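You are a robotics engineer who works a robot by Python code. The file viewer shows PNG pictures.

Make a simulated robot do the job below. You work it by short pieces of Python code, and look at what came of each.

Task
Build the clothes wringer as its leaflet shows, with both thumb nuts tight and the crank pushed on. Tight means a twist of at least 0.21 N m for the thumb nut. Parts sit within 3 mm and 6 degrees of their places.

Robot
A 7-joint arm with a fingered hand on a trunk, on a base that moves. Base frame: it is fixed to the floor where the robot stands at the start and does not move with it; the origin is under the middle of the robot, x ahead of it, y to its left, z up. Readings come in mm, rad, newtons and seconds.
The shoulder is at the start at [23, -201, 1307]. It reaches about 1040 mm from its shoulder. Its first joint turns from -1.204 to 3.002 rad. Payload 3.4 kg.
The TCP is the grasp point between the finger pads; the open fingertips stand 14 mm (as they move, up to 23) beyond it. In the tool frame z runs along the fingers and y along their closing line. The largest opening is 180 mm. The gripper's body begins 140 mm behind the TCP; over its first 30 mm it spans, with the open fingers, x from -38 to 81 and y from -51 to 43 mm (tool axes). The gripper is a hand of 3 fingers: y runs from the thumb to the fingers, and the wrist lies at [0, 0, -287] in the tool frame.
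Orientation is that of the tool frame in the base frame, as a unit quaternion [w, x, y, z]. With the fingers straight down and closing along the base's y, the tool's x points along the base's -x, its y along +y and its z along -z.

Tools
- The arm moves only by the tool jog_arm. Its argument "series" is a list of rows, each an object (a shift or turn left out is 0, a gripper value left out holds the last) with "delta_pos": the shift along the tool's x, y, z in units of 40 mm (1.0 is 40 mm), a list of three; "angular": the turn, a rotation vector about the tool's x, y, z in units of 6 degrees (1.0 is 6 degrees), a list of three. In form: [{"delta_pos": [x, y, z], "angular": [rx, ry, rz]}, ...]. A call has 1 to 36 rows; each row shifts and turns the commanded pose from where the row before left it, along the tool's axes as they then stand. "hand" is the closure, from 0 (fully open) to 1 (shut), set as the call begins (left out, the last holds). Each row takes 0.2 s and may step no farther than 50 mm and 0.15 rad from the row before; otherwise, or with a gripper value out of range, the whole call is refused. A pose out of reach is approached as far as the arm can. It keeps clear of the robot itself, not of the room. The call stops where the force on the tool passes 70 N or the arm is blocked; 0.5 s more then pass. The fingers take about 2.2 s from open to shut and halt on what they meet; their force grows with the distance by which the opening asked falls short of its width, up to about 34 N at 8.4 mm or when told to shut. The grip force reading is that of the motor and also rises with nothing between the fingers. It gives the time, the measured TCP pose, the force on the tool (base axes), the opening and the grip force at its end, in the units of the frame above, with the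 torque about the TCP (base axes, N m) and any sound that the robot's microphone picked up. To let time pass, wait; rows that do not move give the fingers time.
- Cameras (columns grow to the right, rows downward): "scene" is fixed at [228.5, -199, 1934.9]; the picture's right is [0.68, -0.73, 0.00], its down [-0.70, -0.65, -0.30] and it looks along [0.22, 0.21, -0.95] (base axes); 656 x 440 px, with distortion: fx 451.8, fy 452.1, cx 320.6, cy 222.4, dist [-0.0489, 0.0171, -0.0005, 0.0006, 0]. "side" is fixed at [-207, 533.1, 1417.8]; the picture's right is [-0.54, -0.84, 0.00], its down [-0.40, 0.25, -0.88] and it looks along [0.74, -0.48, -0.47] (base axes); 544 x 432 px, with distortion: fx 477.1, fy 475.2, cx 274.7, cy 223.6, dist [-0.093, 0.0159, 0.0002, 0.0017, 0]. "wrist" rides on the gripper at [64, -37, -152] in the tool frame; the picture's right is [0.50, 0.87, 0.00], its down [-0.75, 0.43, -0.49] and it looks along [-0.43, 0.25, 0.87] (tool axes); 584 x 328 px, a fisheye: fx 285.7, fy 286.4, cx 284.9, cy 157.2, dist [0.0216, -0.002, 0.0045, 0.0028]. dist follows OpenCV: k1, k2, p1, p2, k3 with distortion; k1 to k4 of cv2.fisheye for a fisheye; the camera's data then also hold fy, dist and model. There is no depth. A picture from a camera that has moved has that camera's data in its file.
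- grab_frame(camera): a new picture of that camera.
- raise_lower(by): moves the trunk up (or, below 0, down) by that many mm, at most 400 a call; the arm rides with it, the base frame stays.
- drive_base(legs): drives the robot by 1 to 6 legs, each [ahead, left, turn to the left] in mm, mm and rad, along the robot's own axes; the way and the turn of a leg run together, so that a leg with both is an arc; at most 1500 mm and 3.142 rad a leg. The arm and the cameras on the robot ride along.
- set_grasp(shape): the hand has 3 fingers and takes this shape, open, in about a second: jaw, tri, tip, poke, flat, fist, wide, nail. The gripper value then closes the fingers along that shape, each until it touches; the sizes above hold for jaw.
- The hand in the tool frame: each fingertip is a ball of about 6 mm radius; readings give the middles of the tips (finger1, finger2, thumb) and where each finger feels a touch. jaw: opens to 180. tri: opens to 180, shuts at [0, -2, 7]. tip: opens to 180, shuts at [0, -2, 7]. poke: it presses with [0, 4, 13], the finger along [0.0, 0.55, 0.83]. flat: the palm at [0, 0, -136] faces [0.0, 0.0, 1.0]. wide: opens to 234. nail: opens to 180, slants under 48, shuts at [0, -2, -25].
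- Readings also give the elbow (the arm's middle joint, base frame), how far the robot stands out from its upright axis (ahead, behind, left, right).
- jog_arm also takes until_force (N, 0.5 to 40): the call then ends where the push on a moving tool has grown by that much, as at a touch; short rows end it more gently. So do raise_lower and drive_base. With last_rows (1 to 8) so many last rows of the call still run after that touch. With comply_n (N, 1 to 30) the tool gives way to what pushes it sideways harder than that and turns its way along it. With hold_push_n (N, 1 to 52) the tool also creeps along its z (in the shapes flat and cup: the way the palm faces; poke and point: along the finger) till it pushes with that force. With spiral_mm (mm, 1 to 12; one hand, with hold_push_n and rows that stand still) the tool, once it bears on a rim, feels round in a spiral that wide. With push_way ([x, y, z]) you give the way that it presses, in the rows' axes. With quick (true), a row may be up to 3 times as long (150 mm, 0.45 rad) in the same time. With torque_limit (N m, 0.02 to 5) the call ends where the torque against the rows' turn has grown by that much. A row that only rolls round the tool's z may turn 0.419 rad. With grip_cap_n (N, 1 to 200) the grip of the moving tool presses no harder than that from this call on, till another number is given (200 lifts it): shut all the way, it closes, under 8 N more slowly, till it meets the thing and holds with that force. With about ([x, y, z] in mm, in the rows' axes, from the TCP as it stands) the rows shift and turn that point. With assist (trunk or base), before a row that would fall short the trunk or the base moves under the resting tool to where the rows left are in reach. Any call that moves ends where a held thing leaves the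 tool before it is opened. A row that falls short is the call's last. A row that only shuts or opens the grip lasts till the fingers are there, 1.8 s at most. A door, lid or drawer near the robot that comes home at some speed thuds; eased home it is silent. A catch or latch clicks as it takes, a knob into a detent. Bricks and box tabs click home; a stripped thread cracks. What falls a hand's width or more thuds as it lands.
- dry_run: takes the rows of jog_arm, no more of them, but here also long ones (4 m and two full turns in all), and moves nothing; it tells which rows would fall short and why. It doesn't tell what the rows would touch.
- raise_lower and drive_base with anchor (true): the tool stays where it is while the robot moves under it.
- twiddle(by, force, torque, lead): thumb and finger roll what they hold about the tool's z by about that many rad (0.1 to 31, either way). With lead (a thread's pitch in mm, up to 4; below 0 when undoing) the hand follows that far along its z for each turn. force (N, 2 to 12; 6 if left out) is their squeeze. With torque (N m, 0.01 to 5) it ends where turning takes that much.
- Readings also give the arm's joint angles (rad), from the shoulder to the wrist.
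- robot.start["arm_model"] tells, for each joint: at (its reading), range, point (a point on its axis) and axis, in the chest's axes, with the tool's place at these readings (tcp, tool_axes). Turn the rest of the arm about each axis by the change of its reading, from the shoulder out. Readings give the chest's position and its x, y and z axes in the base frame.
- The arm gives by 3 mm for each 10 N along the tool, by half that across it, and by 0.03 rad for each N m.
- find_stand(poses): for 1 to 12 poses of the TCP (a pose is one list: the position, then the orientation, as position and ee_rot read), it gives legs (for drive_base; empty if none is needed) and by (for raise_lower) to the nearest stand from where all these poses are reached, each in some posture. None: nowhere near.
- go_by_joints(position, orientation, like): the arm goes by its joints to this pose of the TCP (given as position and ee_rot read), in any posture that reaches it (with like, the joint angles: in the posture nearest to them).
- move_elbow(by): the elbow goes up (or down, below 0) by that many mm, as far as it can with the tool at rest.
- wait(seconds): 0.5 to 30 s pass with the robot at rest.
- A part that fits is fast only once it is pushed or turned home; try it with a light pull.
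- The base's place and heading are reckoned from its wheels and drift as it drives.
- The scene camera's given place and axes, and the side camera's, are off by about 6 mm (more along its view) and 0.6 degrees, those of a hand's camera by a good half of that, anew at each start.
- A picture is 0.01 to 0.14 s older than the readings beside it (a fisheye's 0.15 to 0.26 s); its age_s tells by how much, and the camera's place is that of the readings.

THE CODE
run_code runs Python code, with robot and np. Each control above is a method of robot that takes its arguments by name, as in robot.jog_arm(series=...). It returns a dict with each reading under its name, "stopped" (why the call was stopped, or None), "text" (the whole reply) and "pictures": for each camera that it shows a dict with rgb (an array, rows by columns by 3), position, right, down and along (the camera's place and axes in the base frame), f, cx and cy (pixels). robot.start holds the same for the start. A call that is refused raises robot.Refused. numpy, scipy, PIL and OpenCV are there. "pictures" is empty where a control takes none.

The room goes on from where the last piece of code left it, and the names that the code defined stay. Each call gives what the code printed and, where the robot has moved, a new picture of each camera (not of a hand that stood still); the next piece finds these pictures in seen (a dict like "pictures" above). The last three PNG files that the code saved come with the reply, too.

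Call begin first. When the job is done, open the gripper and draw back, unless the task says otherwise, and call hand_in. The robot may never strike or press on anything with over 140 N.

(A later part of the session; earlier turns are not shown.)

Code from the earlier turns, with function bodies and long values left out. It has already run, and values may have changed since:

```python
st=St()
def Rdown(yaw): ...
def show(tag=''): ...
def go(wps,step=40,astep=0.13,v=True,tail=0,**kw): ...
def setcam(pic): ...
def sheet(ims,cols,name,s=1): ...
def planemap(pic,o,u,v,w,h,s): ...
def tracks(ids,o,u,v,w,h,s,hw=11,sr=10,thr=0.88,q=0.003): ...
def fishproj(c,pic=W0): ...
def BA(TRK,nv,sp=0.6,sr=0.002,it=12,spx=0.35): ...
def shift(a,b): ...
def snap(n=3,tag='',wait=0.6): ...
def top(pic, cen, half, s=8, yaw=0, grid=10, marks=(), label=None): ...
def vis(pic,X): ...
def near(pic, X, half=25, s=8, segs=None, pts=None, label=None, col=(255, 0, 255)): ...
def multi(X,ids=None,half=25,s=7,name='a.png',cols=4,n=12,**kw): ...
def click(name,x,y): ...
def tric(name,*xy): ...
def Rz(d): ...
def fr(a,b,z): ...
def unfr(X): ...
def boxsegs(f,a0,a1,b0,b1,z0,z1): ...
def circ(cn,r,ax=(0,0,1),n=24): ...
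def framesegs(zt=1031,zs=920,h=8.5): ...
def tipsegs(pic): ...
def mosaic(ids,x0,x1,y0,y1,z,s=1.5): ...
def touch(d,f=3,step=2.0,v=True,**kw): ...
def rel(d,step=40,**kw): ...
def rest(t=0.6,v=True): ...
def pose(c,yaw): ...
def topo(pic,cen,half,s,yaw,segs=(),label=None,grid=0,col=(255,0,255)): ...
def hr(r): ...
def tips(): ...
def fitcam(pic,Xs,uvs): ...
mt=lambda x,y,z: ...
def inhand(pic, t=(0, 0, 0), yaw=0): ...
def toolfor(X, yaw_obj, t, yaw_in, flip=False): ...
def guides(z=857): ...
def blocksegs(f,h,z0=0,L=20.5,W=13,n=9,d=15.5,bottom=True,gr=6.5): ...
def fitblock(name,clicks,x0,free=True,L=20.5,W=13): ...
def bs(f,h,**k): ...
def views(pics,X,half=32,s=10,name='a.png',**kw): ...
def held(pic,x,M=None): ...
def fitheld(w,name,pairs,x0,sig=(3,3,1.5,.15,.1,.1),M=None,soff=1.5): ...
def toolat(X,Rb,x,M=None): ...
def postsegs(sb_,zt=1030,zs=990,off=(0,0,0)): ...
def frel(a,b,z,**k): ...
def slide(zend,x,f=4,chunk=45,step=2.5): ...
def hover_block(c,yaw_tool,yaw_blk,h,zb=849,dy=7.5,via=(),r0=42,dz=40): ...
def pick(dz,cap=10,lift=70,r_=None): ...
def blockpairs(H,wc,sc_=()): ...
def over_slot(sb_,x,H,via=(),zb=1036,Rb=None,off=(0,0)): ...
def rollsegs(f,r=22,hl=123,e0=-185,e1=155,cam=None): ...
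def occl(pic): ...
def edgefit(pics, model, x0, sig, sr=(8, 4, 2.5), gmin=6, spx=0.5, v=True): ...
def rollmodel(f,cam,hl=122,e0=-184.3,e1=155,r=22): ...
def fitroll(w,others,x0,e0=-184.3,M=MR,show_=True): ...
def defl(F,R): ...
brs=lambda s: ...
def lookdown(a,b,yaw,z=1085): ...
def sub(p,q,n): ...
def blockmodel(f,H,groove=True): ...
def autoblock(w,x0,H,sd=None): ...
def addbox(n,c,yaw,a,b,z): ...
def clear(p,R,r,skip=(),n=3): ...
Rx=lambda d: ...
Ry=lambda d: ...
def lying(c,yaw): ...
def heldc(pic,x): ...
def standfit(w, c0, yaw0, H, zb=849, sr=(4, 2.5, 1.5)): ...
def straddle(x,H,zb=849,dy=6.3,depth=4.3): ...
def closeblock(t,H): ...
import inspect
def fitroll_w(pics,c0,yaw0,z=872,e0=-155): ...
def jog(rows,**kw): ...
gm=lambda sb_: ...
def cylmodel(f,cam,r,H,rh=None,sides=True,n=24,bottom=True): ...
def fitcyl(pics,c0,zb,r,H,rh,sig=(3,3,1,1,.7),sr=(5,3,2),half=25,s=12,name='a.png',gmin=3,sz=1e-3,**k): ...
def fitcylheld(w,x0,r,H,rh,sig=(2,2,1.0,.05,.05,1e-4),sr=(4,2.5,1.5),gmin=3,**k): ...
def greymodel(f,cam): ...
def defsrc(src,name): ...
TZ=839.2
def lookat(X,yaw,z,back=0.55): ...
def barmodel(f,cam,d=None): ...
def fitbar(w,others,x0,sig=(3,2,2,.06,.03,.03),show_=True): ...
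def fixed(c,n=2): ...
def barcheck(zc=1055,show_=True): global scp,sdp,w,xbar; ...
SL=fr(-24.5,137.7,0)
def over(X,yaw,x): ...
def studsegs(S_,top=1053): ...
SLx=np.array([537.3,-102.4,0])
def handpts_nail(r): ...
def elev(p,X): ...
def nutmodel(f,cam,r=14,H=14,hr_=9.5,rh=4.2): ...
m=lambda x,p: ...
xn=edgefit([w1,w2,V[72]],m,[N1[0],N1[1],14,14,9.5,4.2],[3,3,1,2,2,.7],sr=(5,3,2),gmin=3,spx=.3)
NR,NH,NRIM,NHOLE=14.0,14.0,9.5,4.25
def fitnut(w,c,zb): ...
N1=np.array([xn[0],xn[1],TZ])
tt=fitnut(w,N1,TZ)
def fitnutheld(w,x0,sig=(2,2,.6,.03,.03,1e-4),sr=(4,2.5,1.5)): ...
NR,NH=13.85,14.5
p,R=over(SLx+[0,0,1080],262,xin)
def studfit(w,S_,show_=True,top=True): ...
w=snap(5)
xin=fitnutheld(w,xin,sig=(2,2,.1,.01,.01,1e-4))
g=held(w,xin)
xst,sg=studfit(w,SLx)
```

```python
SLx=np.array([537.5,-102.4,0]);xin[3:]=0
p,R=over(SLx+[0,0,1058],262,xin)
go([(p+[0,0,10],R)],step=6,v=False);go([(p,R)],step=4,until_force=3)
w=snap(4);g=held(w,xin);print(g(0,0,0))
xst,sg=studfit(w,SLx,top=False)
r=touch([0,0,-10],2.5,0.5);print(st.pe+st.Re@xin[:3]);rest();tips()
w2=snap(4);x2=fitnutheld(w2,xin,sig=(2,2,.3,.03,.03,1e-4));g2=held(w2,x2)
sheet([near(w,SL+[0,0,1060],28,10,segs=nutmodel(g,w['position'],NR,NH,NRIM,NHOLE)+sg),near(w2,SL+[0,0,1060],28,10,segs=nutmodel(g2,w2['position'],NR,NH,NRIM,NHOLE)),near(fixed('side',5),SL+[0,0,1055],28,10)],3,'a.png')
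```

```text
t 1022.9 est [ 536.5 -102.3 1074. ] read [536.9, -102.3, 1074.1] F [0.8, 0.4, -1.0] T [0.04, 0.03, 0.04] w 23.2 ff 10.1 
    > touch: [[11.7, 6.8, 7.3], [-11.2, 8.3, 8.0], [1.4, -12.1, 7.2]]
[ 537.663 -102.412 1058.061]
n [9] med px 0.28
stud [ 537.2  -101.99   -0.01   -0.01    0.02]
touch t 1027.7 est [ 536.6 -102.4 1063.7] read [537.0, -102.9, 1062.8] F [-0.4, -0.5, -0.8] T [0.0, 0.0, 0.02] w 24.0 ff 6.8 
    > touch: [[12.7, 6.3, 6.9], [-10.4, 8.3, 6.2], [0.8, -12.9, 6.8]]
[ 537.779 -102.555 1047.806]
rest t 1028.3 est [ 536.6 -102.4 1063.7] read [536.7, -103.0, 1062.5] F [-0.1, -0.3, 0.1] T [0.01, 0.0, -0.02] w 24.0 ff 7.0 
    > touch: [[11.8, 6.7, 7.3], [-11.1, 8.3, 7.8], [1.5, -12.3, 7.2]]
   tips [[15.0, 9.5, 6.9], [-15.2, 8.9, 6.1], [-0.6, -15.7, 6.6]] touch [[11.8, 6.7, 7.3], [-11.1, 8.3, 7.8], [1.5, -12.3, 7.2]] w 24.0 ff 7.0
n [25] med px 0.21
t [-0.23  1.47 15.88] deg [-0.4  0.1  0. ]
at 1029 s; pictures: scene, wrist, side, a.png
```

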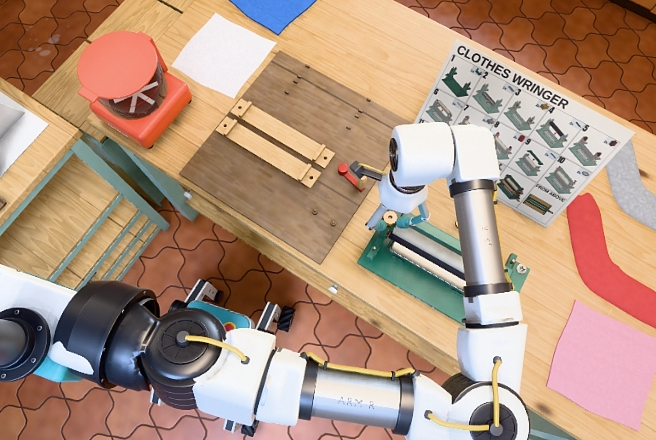

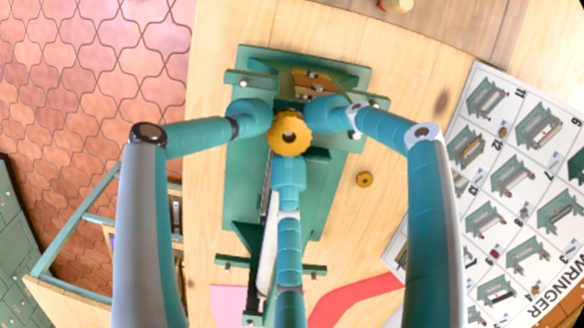

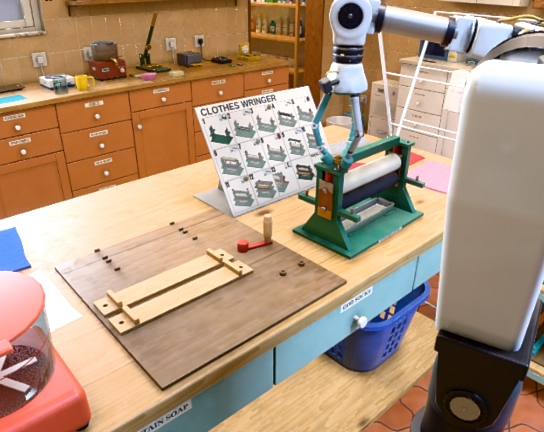

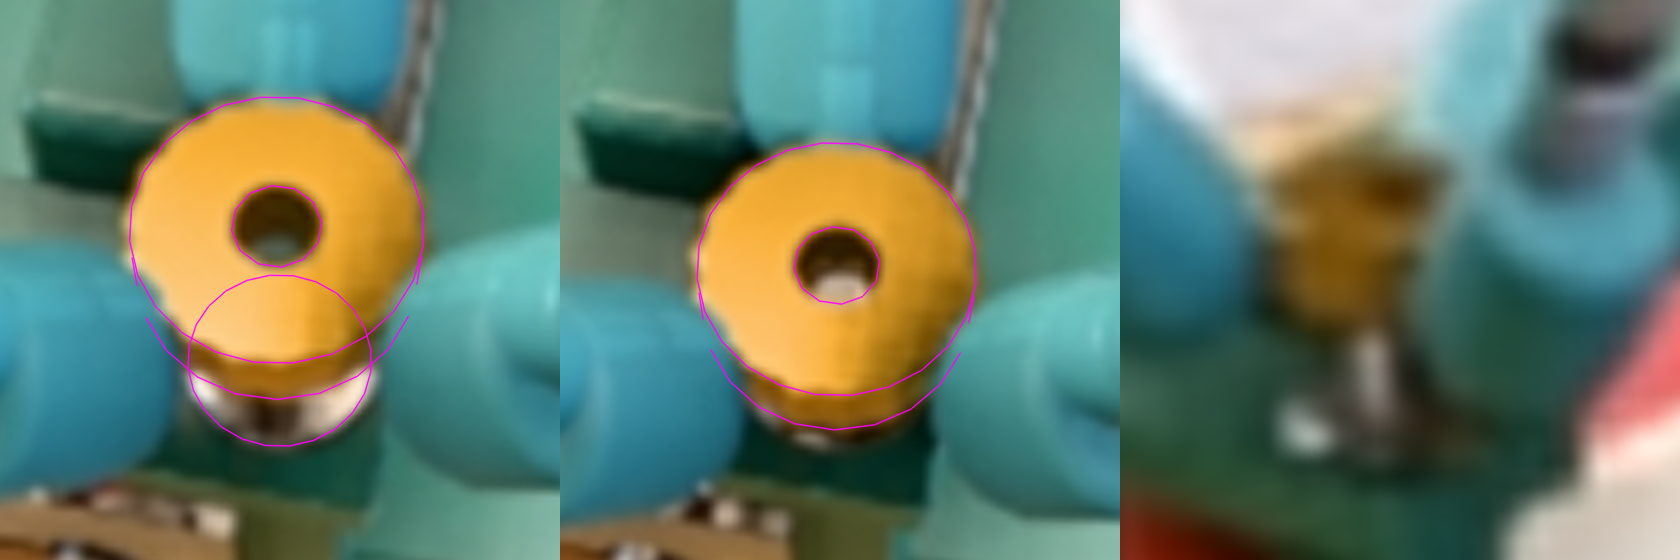

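```python
r=touch([0,0,-6],2.5,0.4);print(st.pe+st.Re@xin[:3]);rest();tips();print(st.r['text'])
w2=snap(4);x2=fitnutheld(w2,xin,sig=(2,2,.3,.03,.03,1e-4));g2=held(w2,x2)
sheet([near(w2,SL+[0,0,1060],28,12,segs=nutmodel(g2,w2['position'],NR,NH,NRIM,NHOLE)),near(fixed('side',5),SL+[0,0,1055],28,12)],2,'a.png')
```

```text
touch t 1032.2 est [ 536.  -102.9 1059.6] read [535.4, -103.4, 1059.6] F [-0.6, 0.9, -2.0] T [0.01, 0.03, 0.0] w 23.8 ff 7.2 STOP:stopped in row 14: the force on the tool changed by as much as was asked; the commanded pose now lies on the row's line, as far along as the tool got
    > touch: [[12.4, 6.8, 7.1], [-10.5, 8.1, 6.8], [1.5, -12.6, 7.5]]
[ 537.195 -103.046 1043.7  ]
rest t 1032.8 est [ 536.  -102.9 1059.6] read [535.4, -103.2, 1059.5] F [-0.1, 0.3, -1.1] T [-0.02, 0.04, -0.01] w 23.8 ff 8.3 
    > touch: [[12.0, 7.0, 6.4], [-11.3, 7.7, 7.0], [0.7, -13.2, 6.8]]
   tips [[15.0, 9.5, 6.9], [-15.2, 8.9, 6.1], [-0.6, -15.7, 6.6]] touch [[12.0, 7.0, 6.4], [-11.3, 7.7, 7.0], [0.7, -13.2, 6.8]] w 23.8 ff 8.3
clock: 1032.8
position: [535.4, -103.2, 1059.5]
ee_rot: [0.002, 0.754, 0.656, 0.0]
contact_force: [-0.1, 0.3, -1.1]
mean force: [-0.76, 0.43, -1.39]
wrist_torque: [-0.02, 0.04, -0.01]
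width: 23.8
finger_force: 8.3
shape: jaw
fingertips: [[15.0, 9.5, 6.9], [-15.2, 8.9, 6.1], [-0.6, -15.7, 6.6]]
touch: [[12.0, 7.0, 6.4], [-11.3, 7.7, 7.0], [0.7, -13.2, 6.8]]
joint angles: [1.169, 1.525, -1.016, 1.936, -1.55, 1.707, -2.155]
elbow: [321.3, -384.0, 1299.8]
trunk travel left (down, up): [-409.0, 134.0]
robot x, y, heading: [6.9, 116.4, 0.443]
stands out: [455.0, 286.0, 269.0, 661.0]
chest position: [16.5, 109.8, 1302.6]
chest axes: [[0.903, 0.4294, -0.014], [-0.4294, 0.9031, 0.006], [0.0153, 0.0006, 0.9999]]
n [24] med px 0.24
t [-0.21  1.1  15.88] deg [ 0.3 -0.2 -0. ]
at 1033 s; pictures: scene, wrist, side, a.png
```

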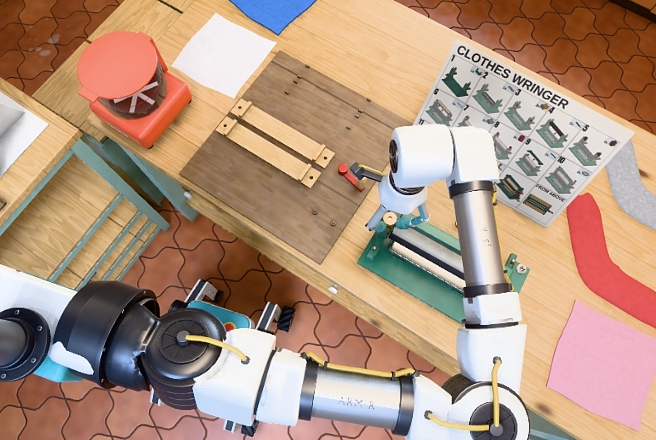

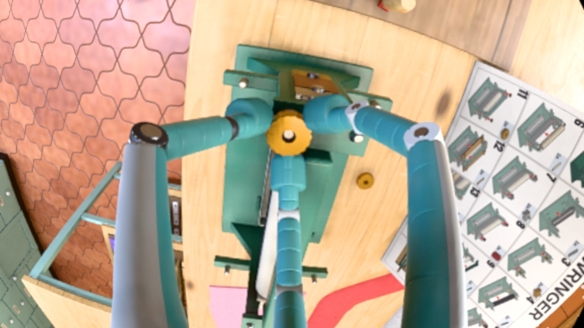

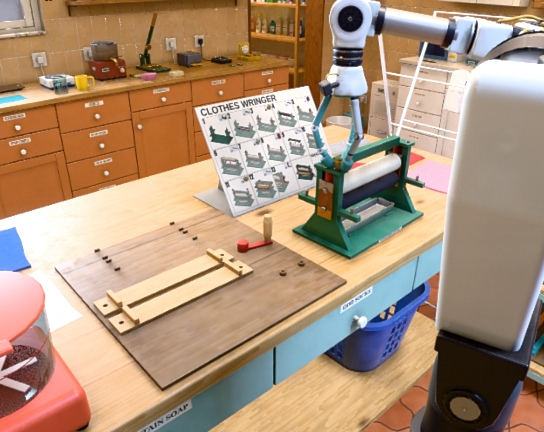

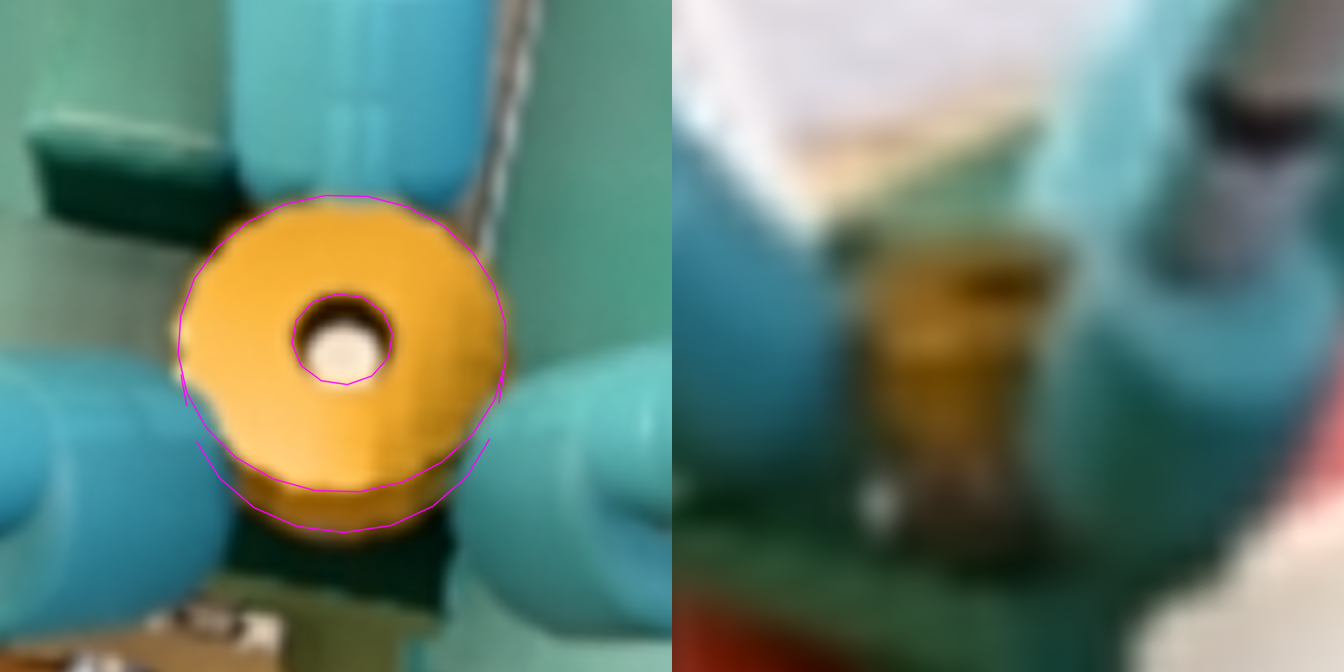

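```python
def yawnow(): return (np.degrees(np.arctan2(st.Re[1,0],st.Re[0,0]))-180)%360
def roll(deg,per=5,dz=0,ab=(0,1.1,0),tail=0,**kw):
    n=int(np.ceil(abs(deg)/per));rows=[{'angular':[0,0,deg/n/6],'delta_pos':[0,0,dz/n/40]}]*n+[{}]*tail
    return jog(rows,about=list(ab),**kw)
def fr_(r): return 'F %s T %s ff %.1f w %.1f'%(r['contact_force'],r['wrist_torque'],r['finger_force'],r['width'])
rel([0,0,-0.8],v=False)
r=roll(55,per=3,dz=0.3,torque_limit=0.15);print(yawnow(),fr_(r),r['stopped']);rest();tips()
w2=snap(4);x2=fitnutheld(w2,xin,sig=(2,2,.3,.03,.03,1e-4));g2=held(w2,x2)
sheet([near(w2,SL+[0,0,1060],28,12,segs=nutmodel(g2,w2['position'],NR,NH,NRIM,NHOLE)),near(fixed('side',5),SL+[0,0,1055],28,12)],2,'a.png')
```

```text
207.15651962693107 F [-0.6, -2.0, 0.4] T [-0.03, 0.02, 0.03] ff 7.2 w 23.9 None
rest t 1039.0 est [ 536.4 -101.8 1058.6] read [536.2, -101.3, 1058.5] F [-0.2, -1.4, 1.6] T [-0.02, 0.0, 0.05] w 23.8 ff 6.8 
    > touch: [[11.2, 7.8, 7.2], [-10.7, 7.9, 6.8], [-0.8, -13.2, 7.1]]
   tips [[14.7, 7.9, 6.8], [-15.3, 10.1, 7.3], [-0.6, -15.7, 6.6]] touch [[11.2, 7.8, 7.2], [-10.7, 7.9, 6.8], [-0.8, -13.2, 7.1]] w 23.8 ff 6.8
n [22] med px 0.17
t [-0.75  1.48 15.91] deg [ 0.7  0.9 -0. ]
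at 1040 s; pictures: scene, wrist, side, a.png
```

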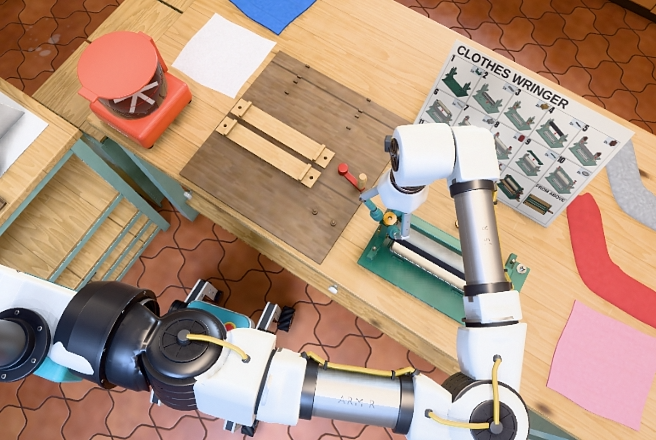

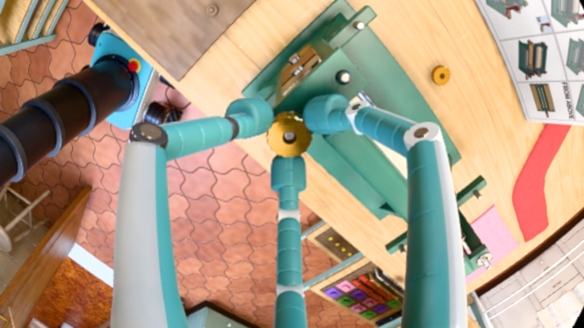

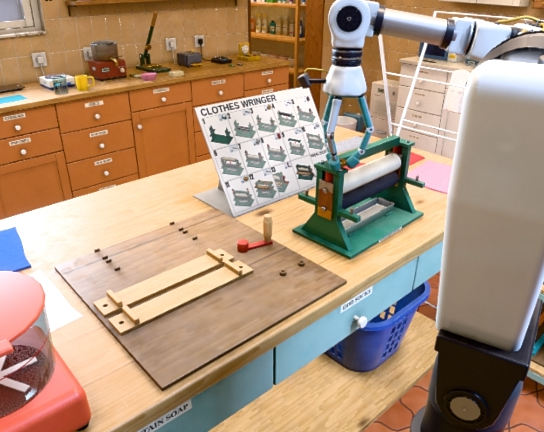

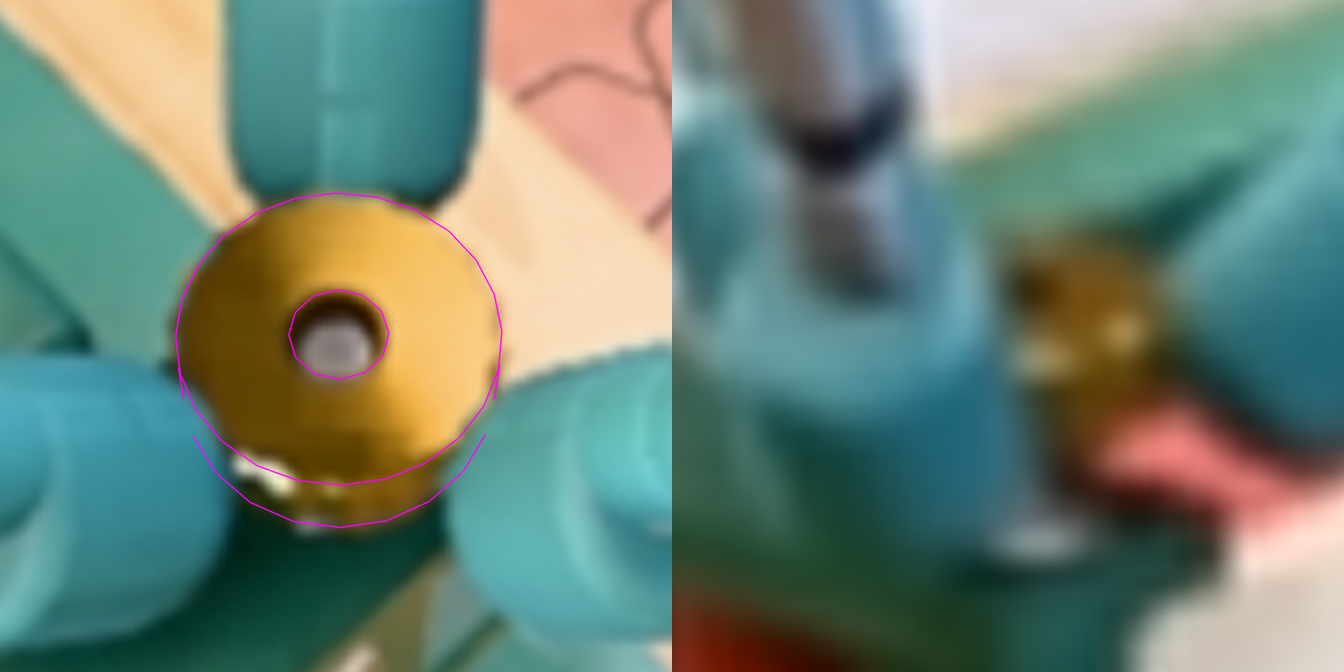

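```python
def nutlook(w,z0=1.4):
    # nut top rim, hole and stud tip in the tool frame; returns centre (x,y,ztop) and depth of the stud tip under the top
    def m(x,p):
        f=lambda a,b,z:w['pe']+w['Re']@np.array([x[0]+a,x[1]-b,x[2]-z]);ax=-w['Re'][:,2]
        return [circ(f(0,0,0),NR,ax,24),circ(f(0,0,0),NHOLE,ax,12),circ(f(0,0,-x[3]),3.0,ax,12)]
    x=edgefit([w],m,[0,1.1,z0,nutlook.d],[2,2,.25,1.5],sr=(3,2,1.5),gmin=3,spx=.3,v=False);nutlook.d=x[3];nutlook.segs=m(x,w)
    return x
nutlook.d=2.9
LOG=[]
def stroke(y0,deg=55,lim=0.15,per=4,cap=10,dz=0.25,ropen=20.5):
    jog([{}],hand=hr(ropen))
    roll(-(y0-yawnow()),per=12)
    w=snap(2,wait=0.5);x=nutlook(w);LOG.append((w,nutlook.segs))
    d=np.array([x[0]-0.0,x[1]-1.1,0]);
    R=Rdown(y0)
    go([(st.pe+st.Re@np.clip(d,-1.5,1.5),R)],v=False,astep=0.02)
    jog([{}],hand=1,grip_cap_n=cap);r=rest(0.5,v=False);f0=r['mean force'] if 'mean force' in r else r['contact_force']
    r=roll(deg,per=per,dz=dz,torque_limit=lim)
    print('nut',x.round(2),'F0',f0,'| yaw %.0f z %.1f'%(yawnow(),st.pe[2]),fr_(r),'STOP' if r['stopped'] else '',[l for l in r['text'].split('\n') if 'sound' in l or 'heard' in l])
    return r
for k in range(4):
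    r=stroke(262)
    if r['stopped']: break
sheet([near(w_,w_['pe']+w_['Re']@[0,1,2],20,9,segs=s_) for w_,s_ in LOG],4,'a.png')
```

```text
nut [-0.67  1.27  1.36  3.47] F0 [-0.61, -0.19, 0.3] | yaw 207 z 1058.2 F [-2.7, -0.1, 1.1] T [-0.03, 0.05, 0.06] ff 9.9 w 23.8  []
nut [0.76 1.39 1.39 3.51] F0 [0.11, -1.23, 0.26] | yaw 207 z 1057.9 F [-2.0, -1.3, -0.2] T [0.01, 0.03, 0.04] ff 10.0 w 24.6  []
nut [-0.7   0.92  1.4   3.1 ] F0 [-0.18, 0.14, -0.28] | yaw 207 z 1058.2 F [0.1, -0.2, -0.1] T [0.02, 0.02, 0.02] ff 7.2 w 25.1  []
nut [-0.01  0.66  1.41  3.09] F0 [-0.3, -0.07, -0.24] | yaw 207 z 1058.0 F [0.9, 1.1, -0.7] T [0.03, 0.01, 0.03] ff 7.1 w 22.2  []
at 1072 s; pictures: scene, wrist, side, a.png
```

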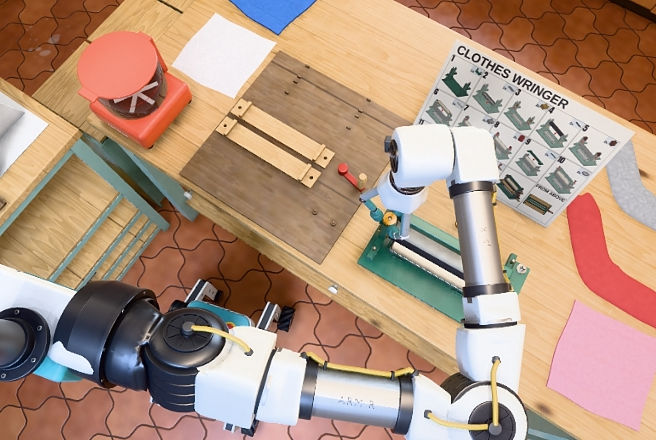

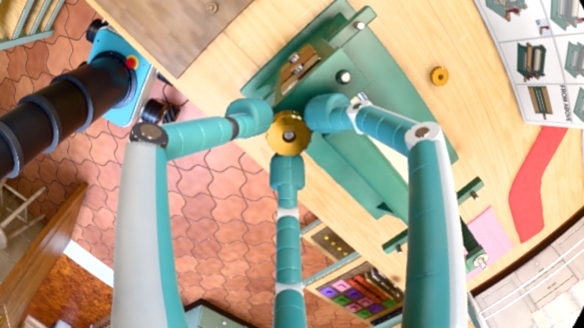

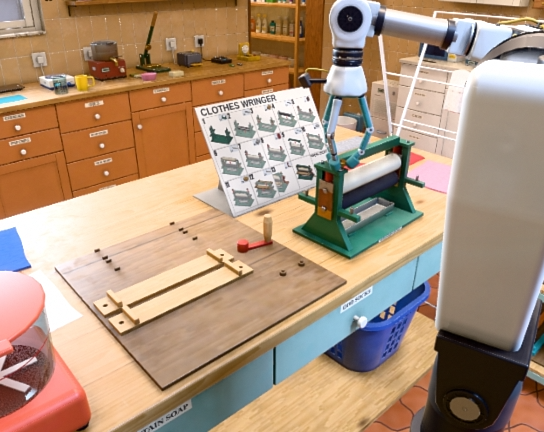

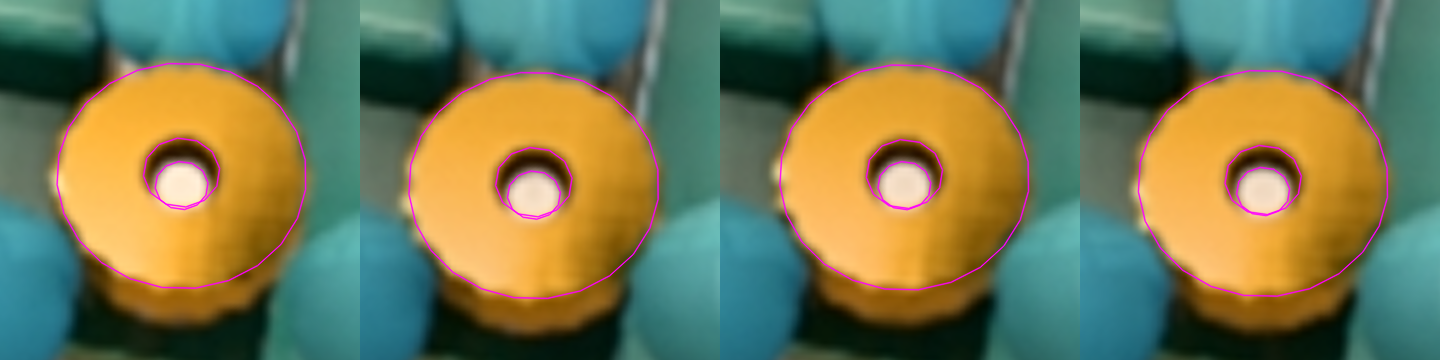

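```python
defsrc(inspect.getsource(stroke).replace("np.clip(d,-1.5,1.5)","np.clip(0.7*d,-1.5,1.5)"),'stroke')
LOG=[]
for k in range(10):
    r=stroke(262,dz=0.19)
    if r['stopped']: print(r['text']);break
sheet([near(w_,w_['pe']+w_['Re']@[0,1,2],20,8,segs=s_) for w_,s_ in LOG],5,'a.png')
```

```text
nut [0.25 1.67 1.4  2.93] F0 [-0.78, 0.29, -0.17] | yaw 207 z 1058.1 F [-0.9, -2.1, -1.2] T [0.04, 0.02, 0.02] ff 7.1 w 22.6  []
nut [0.15 1.17 1.4  2.6 ] F0 [-0.78, -0.46, 0.1] | yaw 207 z 1057.6 F [-3.5, -0.2, 0.3] T [-0.02, 0.0, 0.04] ff 9.8 w 21.7  []
nut [-0.53  0.96  1.39  2.44] F0 [-0.47, 0.04, 0.16] | yaw 207 z 1057.5 F [-2.6, 1.1, -0.3] T [0.02, 0.02, 0.03] ff 9.6 w 23.1  []
nut [0.8  0.62 1.42 2.24] F0 [0.12, -1.03, -0.17] | yaw 207 z 1057.4 F [-0.3, -1.7, 1.0] T [-0.01, 0.02, 0.03] ff 10.2 w 21.4  []
nut [-0.12  0.98  1.42  2.41] F0 [-0.64, 1.2, -0.34] | yaw 207 z 1057.7 F [1.4, 2.1, -0.8] T [-0.03, -0.04, 0.01] ff 9.8 w 21.7  []
nut [1.13 0.97 1.46 2.21] F0 [-1.35, 0.55, 0.06] | yaw 207 z 1058.3 F [-1.1, 1.7, 0.7] T [-0.02, 0.04, 0.05] ff 9.8 w 23.4  []
nut [0.12 0.67 1.47 1.92] F0 [0.34, -2.35, 0.02] | yaw 207 z 1058.1 F [-0.2, -2.0, 0.5] T [-0.04, 0.0, 0.06] ff 9.5 w 24.0  []
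nut [-1.07  1.5   1.4   1.82] F0 [0.51, 0.42, 0.25] | yaw 207 z 1058.0 F [-0.3, -1.2, 0.7] T [-0.01, -0.02, 0.06] ff 7.1 w 24.4  []
nut [-0.53  0.79  1.43  1.77] F0 [1.09, -0.32, -0.19] | yaw 207 z 1058.0 F [0.5, -0.6, -0.4] T [-0.02, -0.01, 0.06] ff 10.4 w 24.1  []
nut [0.31 1.54 1.48 1.71] F0 [0.81, 1.5, 0.18] | yaw 207 z 1057.9 F [1.4, 3.2, 0.3] T [0.02, 0.0, 0.01] ff 10.0 w 22.3  []
at 1157 s; pictures: scene, wrist, side, a.png
```

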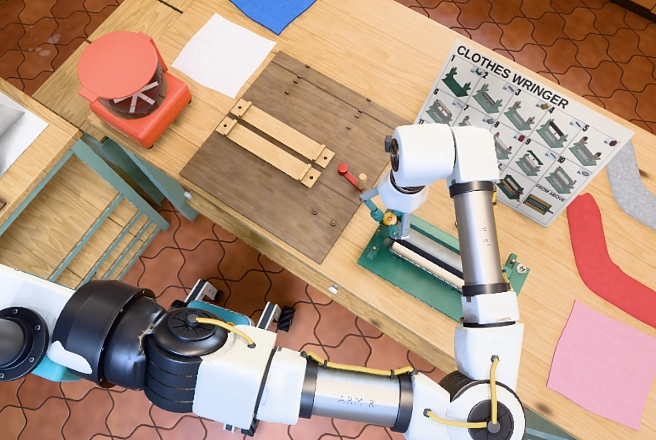

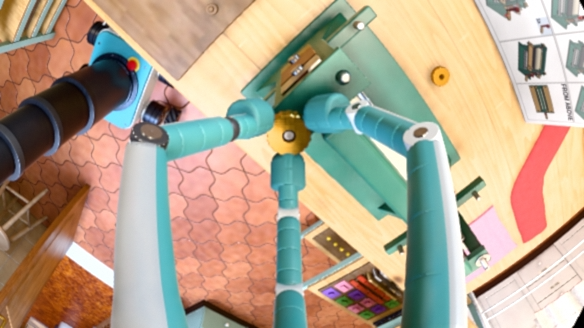

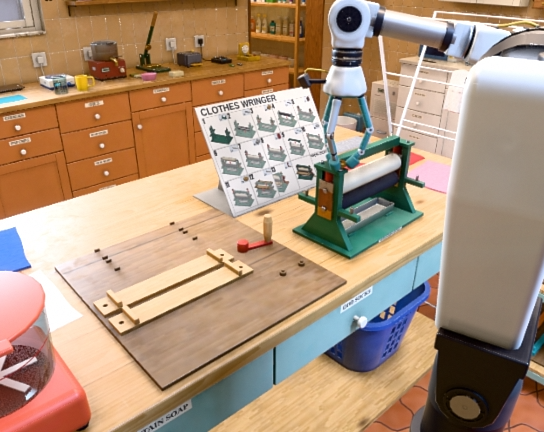

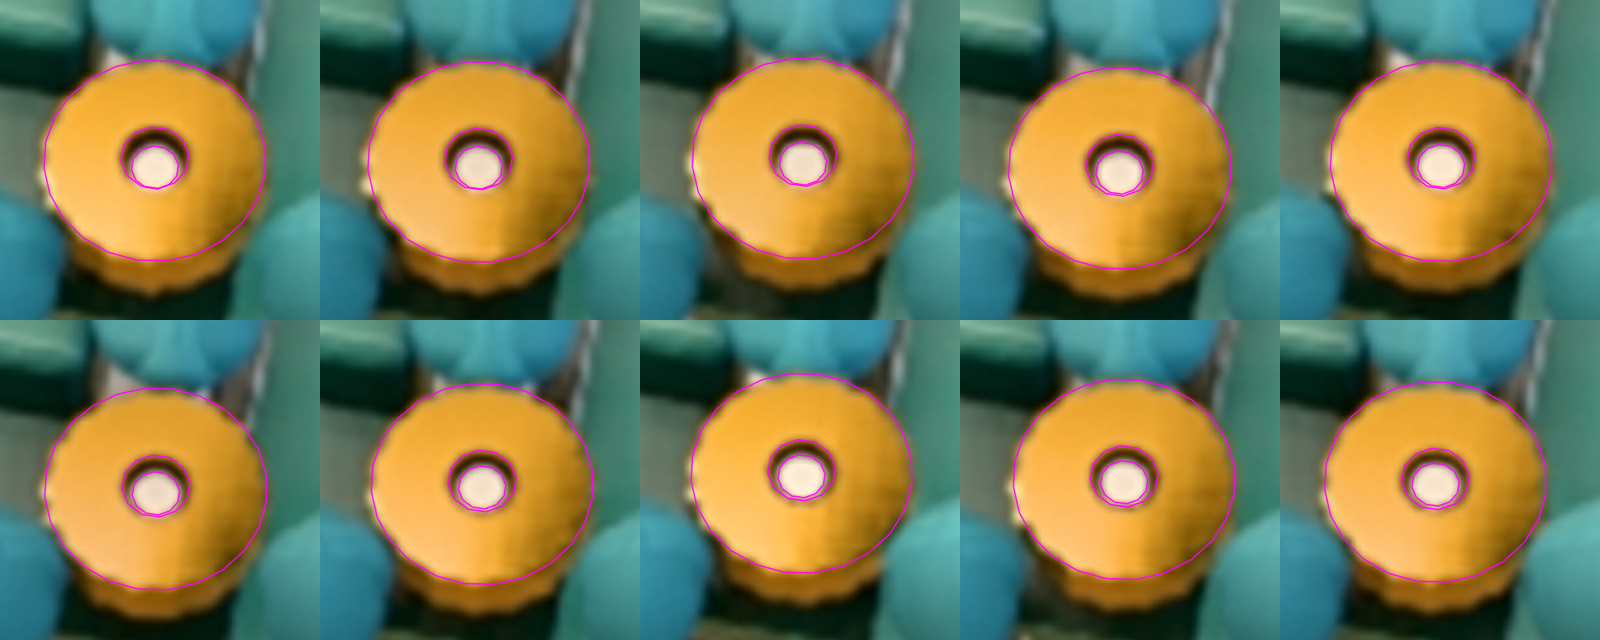

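```python
defsrc(inspect.getsource(stroke).replace("go([(st.pe+st.Re@np.clip(0.7*d,-1.5,1.5),R)],v=False,astep=0.02)","q=st.pe+st.Re@np.clip(0.7*d,-1.5,1.5);q[2]=1053+x[3]+1.8;go([(q,R)],v=False,astep=0.02)").replace("x=nutlook(w);","x=nutlook(w,z0=st.pe[2]-1053-nutlook.d);"),'stroke')
print(st.r['elbow'],st.r['joint angles'] if 'joint angles' in st.r else [k for k in st.r])
LOG=[]
for k in range(10):
    r=stroke(262,dz=0.15)
    if r['stopped']: print(r['text']);break
print(st.r['elbow'])
sheet([near(w_,w_['pe']+w_['Re']@[0,1,2],20,8,segs=s_) for w_,s_ in LOG],5,'a.png')
```

```text
[326.8, -379.0, 1290.9] [0.719, 1.497, -0.55, 1.927, -1.573, 1.74, -1.197]
nut [0.28 0.9  3.09 1.31] F0 [-0.18, 0.83, 0.22] | yaw 207 z 1056.0 F [-0.1, 1.6, 0.1] T [0.02, 0.03, 0.01] ff 6.9 w 22.8  []
nut [-0.53  2.22  2.01  1.21] F0 [-0.36, -0.41, -0.09] | yaw 207 z 1055.9 F [-2.8, 1.0, -0.3] T [0.02, -0.01, 0.05] ff 9.6 w 24.6  []
nut [0.04 0.67 1.66 1.18] F0 [-0.04, -0.56, 0.1] | yaw 207 z 1056.2 F [-1.6, -1.9, -1.9] T [-0.01, 0.0, 0.02] ff 8.3 w 25.2  []
nut [-0.09  0.84  2.11  0.91] F0 [0.34, -0.73, -0.03] | yaw 207 z 1055.1 F [-0.6, -2.5, -2.9] T [-0.05, 0.03, 0.01] ff 10.4 w 24.3  []
nut [-0.55  1.68  1.65  1.07] F0 [-0.45, 1.25, 0.4] | yaw 207 z 1055.4 F [-1.1, 2.9, 0.0] T [0.0, -0.02, 0.0] ff 10.0 w 23.3  []
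nut [0.45 0.99 1.51 0.92] F0 [0.57, -0.15, -0.17] | yaw 207 z 1055.5 F [2.3, 0.8, -0.5] T [0.0, -0.04, 0.03] ff 9.4 w 24.4  []
nut [0.46 0.28 1.91 0.37] F0 [0.87, -0.37, -0.29] | yaw 207 z 1055.3 F [0.6, -1.8, -0.1] T [-0.02, 0.01, 0.06] ff 10.5 w 26.0  []
nut [ 0.43  1.33  2.29 -0.07] F0 [0.69, -1.52, 0.33] | yaw 207 z 1054.4 F [-1.7, -2.9, 0.7] T [-0.05, 0.03, 0.04] ff 10.4 w 25.8  []
nut [-0.02  1.32  0.97  0.17] F0 [0.88, 0.22, 0.08] | yaw 207 z 1054.9 F [1.4, -3.3, 0.5] T [-0.05, -0.02, 0.05] ff 10.3 w 22.2  []
nut [-0.43  1.02  2.07  0.23] F0 [-0.37, 0.92, -0.24] | yaw 207 z 1055.0 F [0.4, 1.3, 0.1] T [0.01, -0.01, 0.05] ff 10.1 w 23.4  []
[326.2, -381.9, 1281.0]
at 1241 s; pictures: scene, wrist, side, a.png
```

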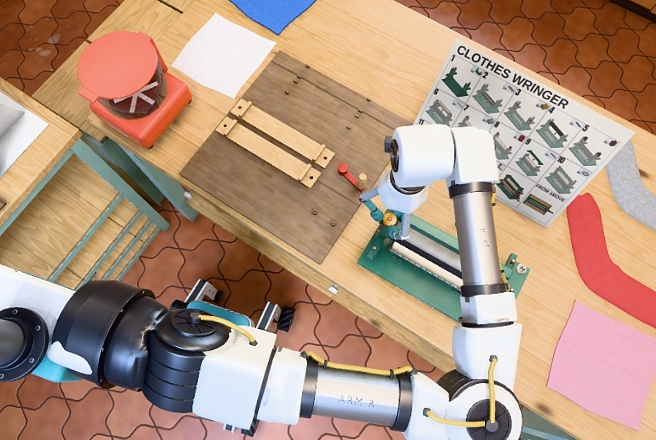

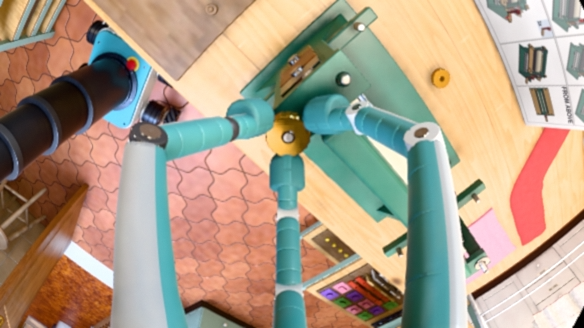

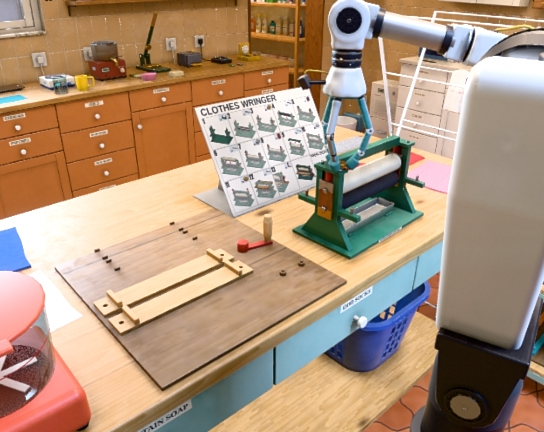

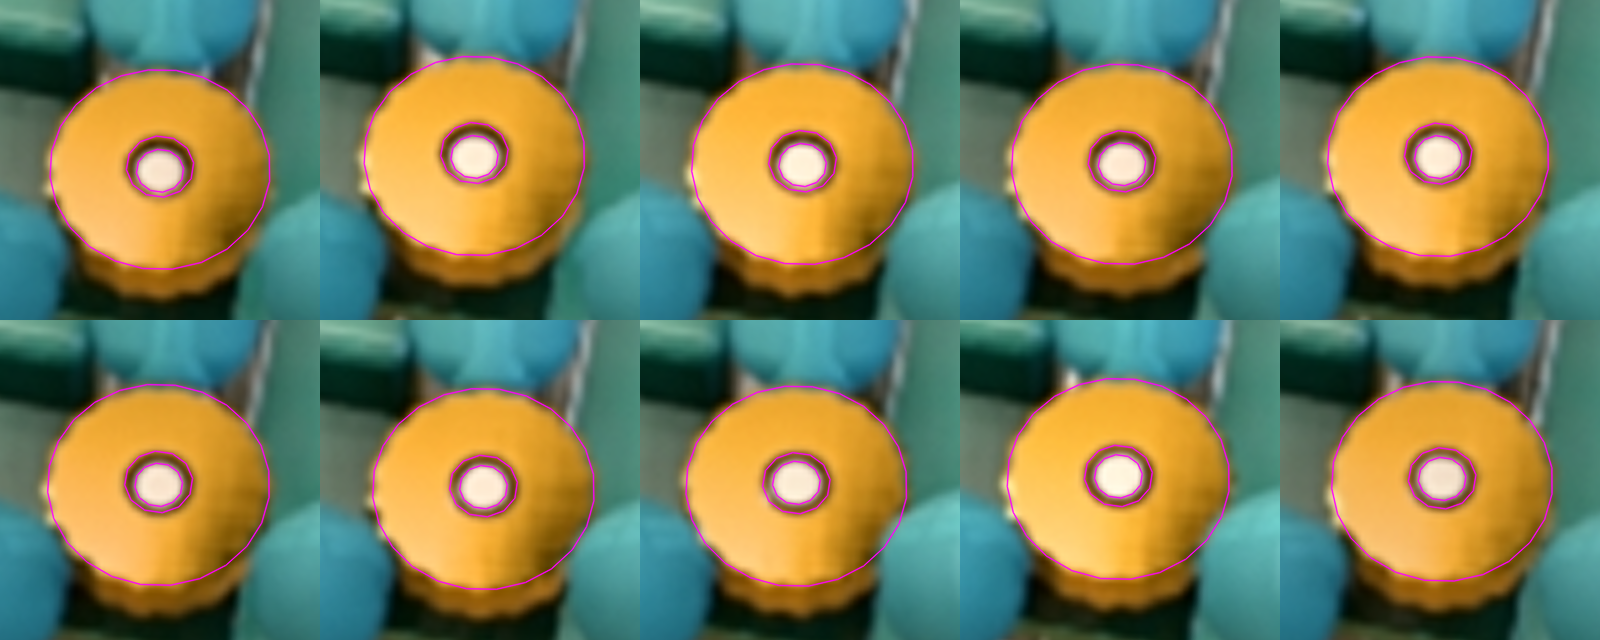

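```python
defsrc(inspect.getsource(stroke).replace("q[2]=1053+x[3]+1.8","q[2]=max(1054.6,1053+x[3]+1.8)"),'stroke')
LOG=[]
for k in range(8):
    r=stroke(262,dz=0.1)
    if r['stopped']: print(r['text']);break
print(st.r['elbow'])
sheet([near(w_,w_['pe']+w_['Re']@[0,1,2],20,8,segs=s_) for w_,s_ in LOG],5,'a.png')
```

```text
nut [-1.2   1.18  1.67 -0.47] F0 [-0.05, 0.02, 0.19] | yaw 207 z 1054.4 F [1.4, 1.3, 0.2] T [0.06, 0.0, 0.05] ff 9.9 w 24.0  []
nut [ 0.71  1.1   2.46 -1.01] F0 [-0.51, -0.82, 0.39] | yaw 207 z 1055.0 F [0.0, 1.9, -0.6] T [0.03, 0.03, 0.15] ff 10.3 w 22.2  []
   !! rot jump [0.    0.004 0.545]
nut [ 0.41  1.06  2.12 -0.78] F0 [-0.7, -0.19, -0.16] | yaw 238 z 1054.4 F [-1.5, 1.0, -1.1] T [-0.01, 0.03, 0.2] ff 10.2 w 23.2 STOP []
clock: 1265.3
position: [536.5, -102.5, 1054.3]
ee_rot: [0.0, 0.874, 0.486, -0.002]
contact_force: [-1.5, 1.0, -1.1]
wrist_torque: [-0.01, 0.03, 0.2]
width: 23.2
finger_force: 10.2
shape: jaw
fingertips: [[15.5, 6.1, 7.0], [-14.3, 9.6, 7.1], [-0.4, -16.0, 6.6]]
touch: [[11.9, 6.4, 7.3], [-11.3, 7.0, 7.3], [-1.0, -12.1, 5.8]]
joint angles: [0.62, 1.482, -0.45, 1.929, -1.588, 1.747, -1.742]
elbow: [325.2, -379.9, 1283.3]
joints allow a turn about the tool's z of: [4.712, -1.222]
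trunk travel left (down, up): [-413.0, 129.0]
robot x, y, heading: [6.9, 116.5, 0.443]
stands out: [459.0, 286.0, 269.0, 662.0]
chest position: [16.0, 109.1, 1307.5]
chest axes: [[0.903, 0.4295, -0.0129], [-0.4295, 0.9031, 0.0058], [0.0142, 0.0003, 0.9999]]
stopped in row 7: the torque grew by the amount asked; the commanded pose is now the measured one
[325.2, -379.9, 1283.3]
at 1265 s; pictures: scene, wrist, side, a.png
```

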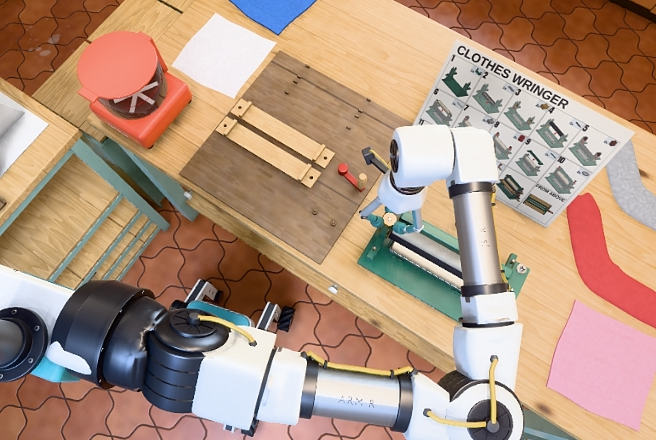

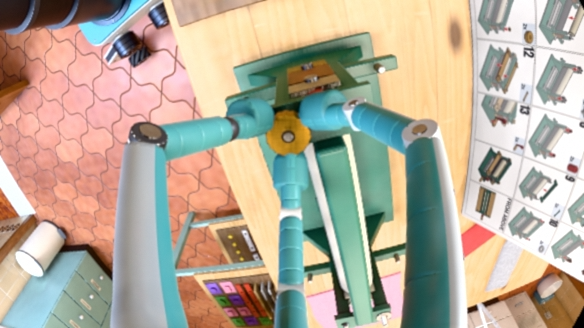

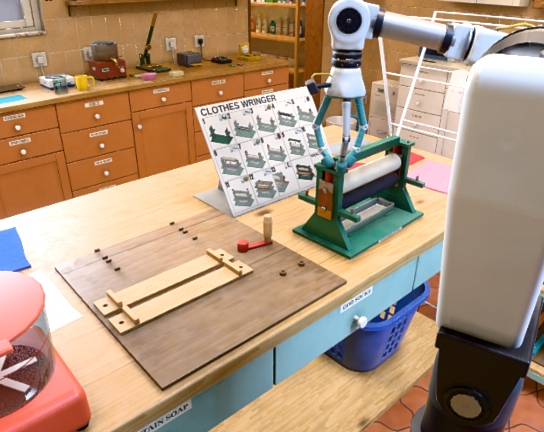

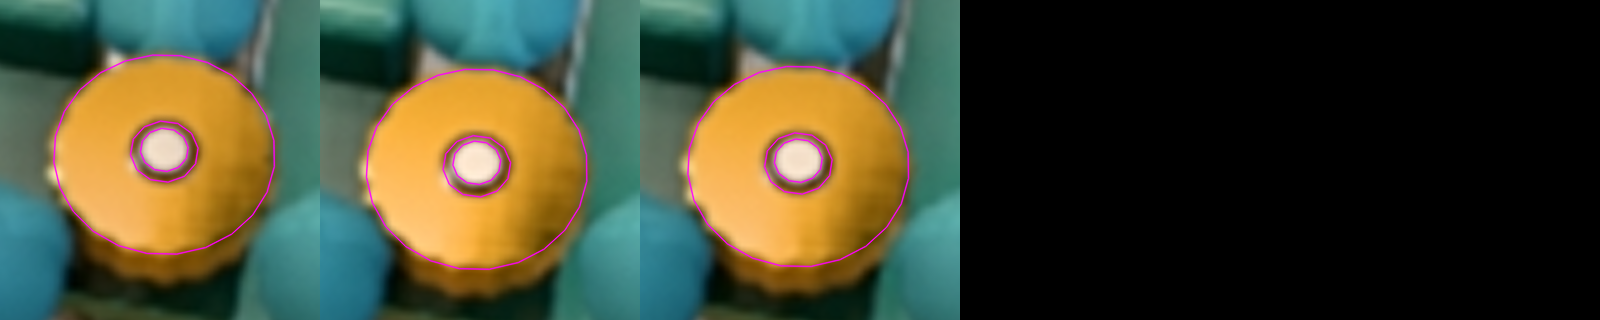

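```python
def meanT(n=5):
    T=[];F=[]
    for i in range(n):
        r=rest(0.5,v=False);T.append(r['wrist_torque']);F.append(r['contact_force'])
    return np.mean(T,0).round(3),np.mean(F,0).round(1)
print(meanT())
jog([{}],hand=1,grip_cap_n=20);print(meanT(),st.r['finger_force'])
wa=snap(3)
for k in range(8):
    r=roll(3.5,per=1.2,torque_limit=0.15);T,F=meanT(4);print('yaw %.1f'%yawnow(),T,F,st.r['finger_force'],r['stopped'],[l for l in r['text'].split('\n') if 'sound' in l or 'heard' in l])
    if T[2]>0.31 or yawnow()<208: break
wb=snap(3)
sheet([near(w_,w_['pe']+w_['Re']@[0,1,2],26,13) for w_ in(wa,wb)],2,'a.png');tips()
```

```text
(array([0.014, 0.016, 0.18 ]), array([-0.7,  2.4,  0.2]))
(array([ 0.002, -0.012,  0.186]), array([ 0.8,  4.8, -0.2])) 19.5
yaw 234.9 [-0.003 -0.015  0.182] [0.1 4.3 0.1] 19.9 None []
yaw 231.4 [-0.01   0.008  0.195] [ 0.6  2.6 -0.3] 19.6 None []
yaw 228.0 [0.008 0.012 0.225] [-0.5  2.4 -0.2] 20.2 None []
yaw 224.6 [-0.005 -0.012  0.227] [2.8 1.3 1. ] 20.3 None []
yaw 221.1 [ 0.02  -0.045  0.275] [3.2 1.3 0.4] 19.7 None []
yaw 217.6 [ 0.008 -0.025  0.275] [1.1 2.  0.3] 19.9 None []
yaw 214.1 [ 0.028 -0.018  0.285] [2.3 4.1 0.2] 19.4 None []
yaw 210.6 [ 0.008 -0.017  0.298] [ 2.2  2.3 -0.2] 19.9 None []
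   tips [[14.6, 7.3, 7.1], [-15.3, 8.7, 6.3], [-0.4, -15.2, 6.6]] touch [[11.0, 7.1, 7.3], [-11.5, 7.2, 7.3], [0.8, -12.0, 5.9]] w 23.2 ff 20.1
at 1297 s; pictures: scene, wrist, side, a.png
```

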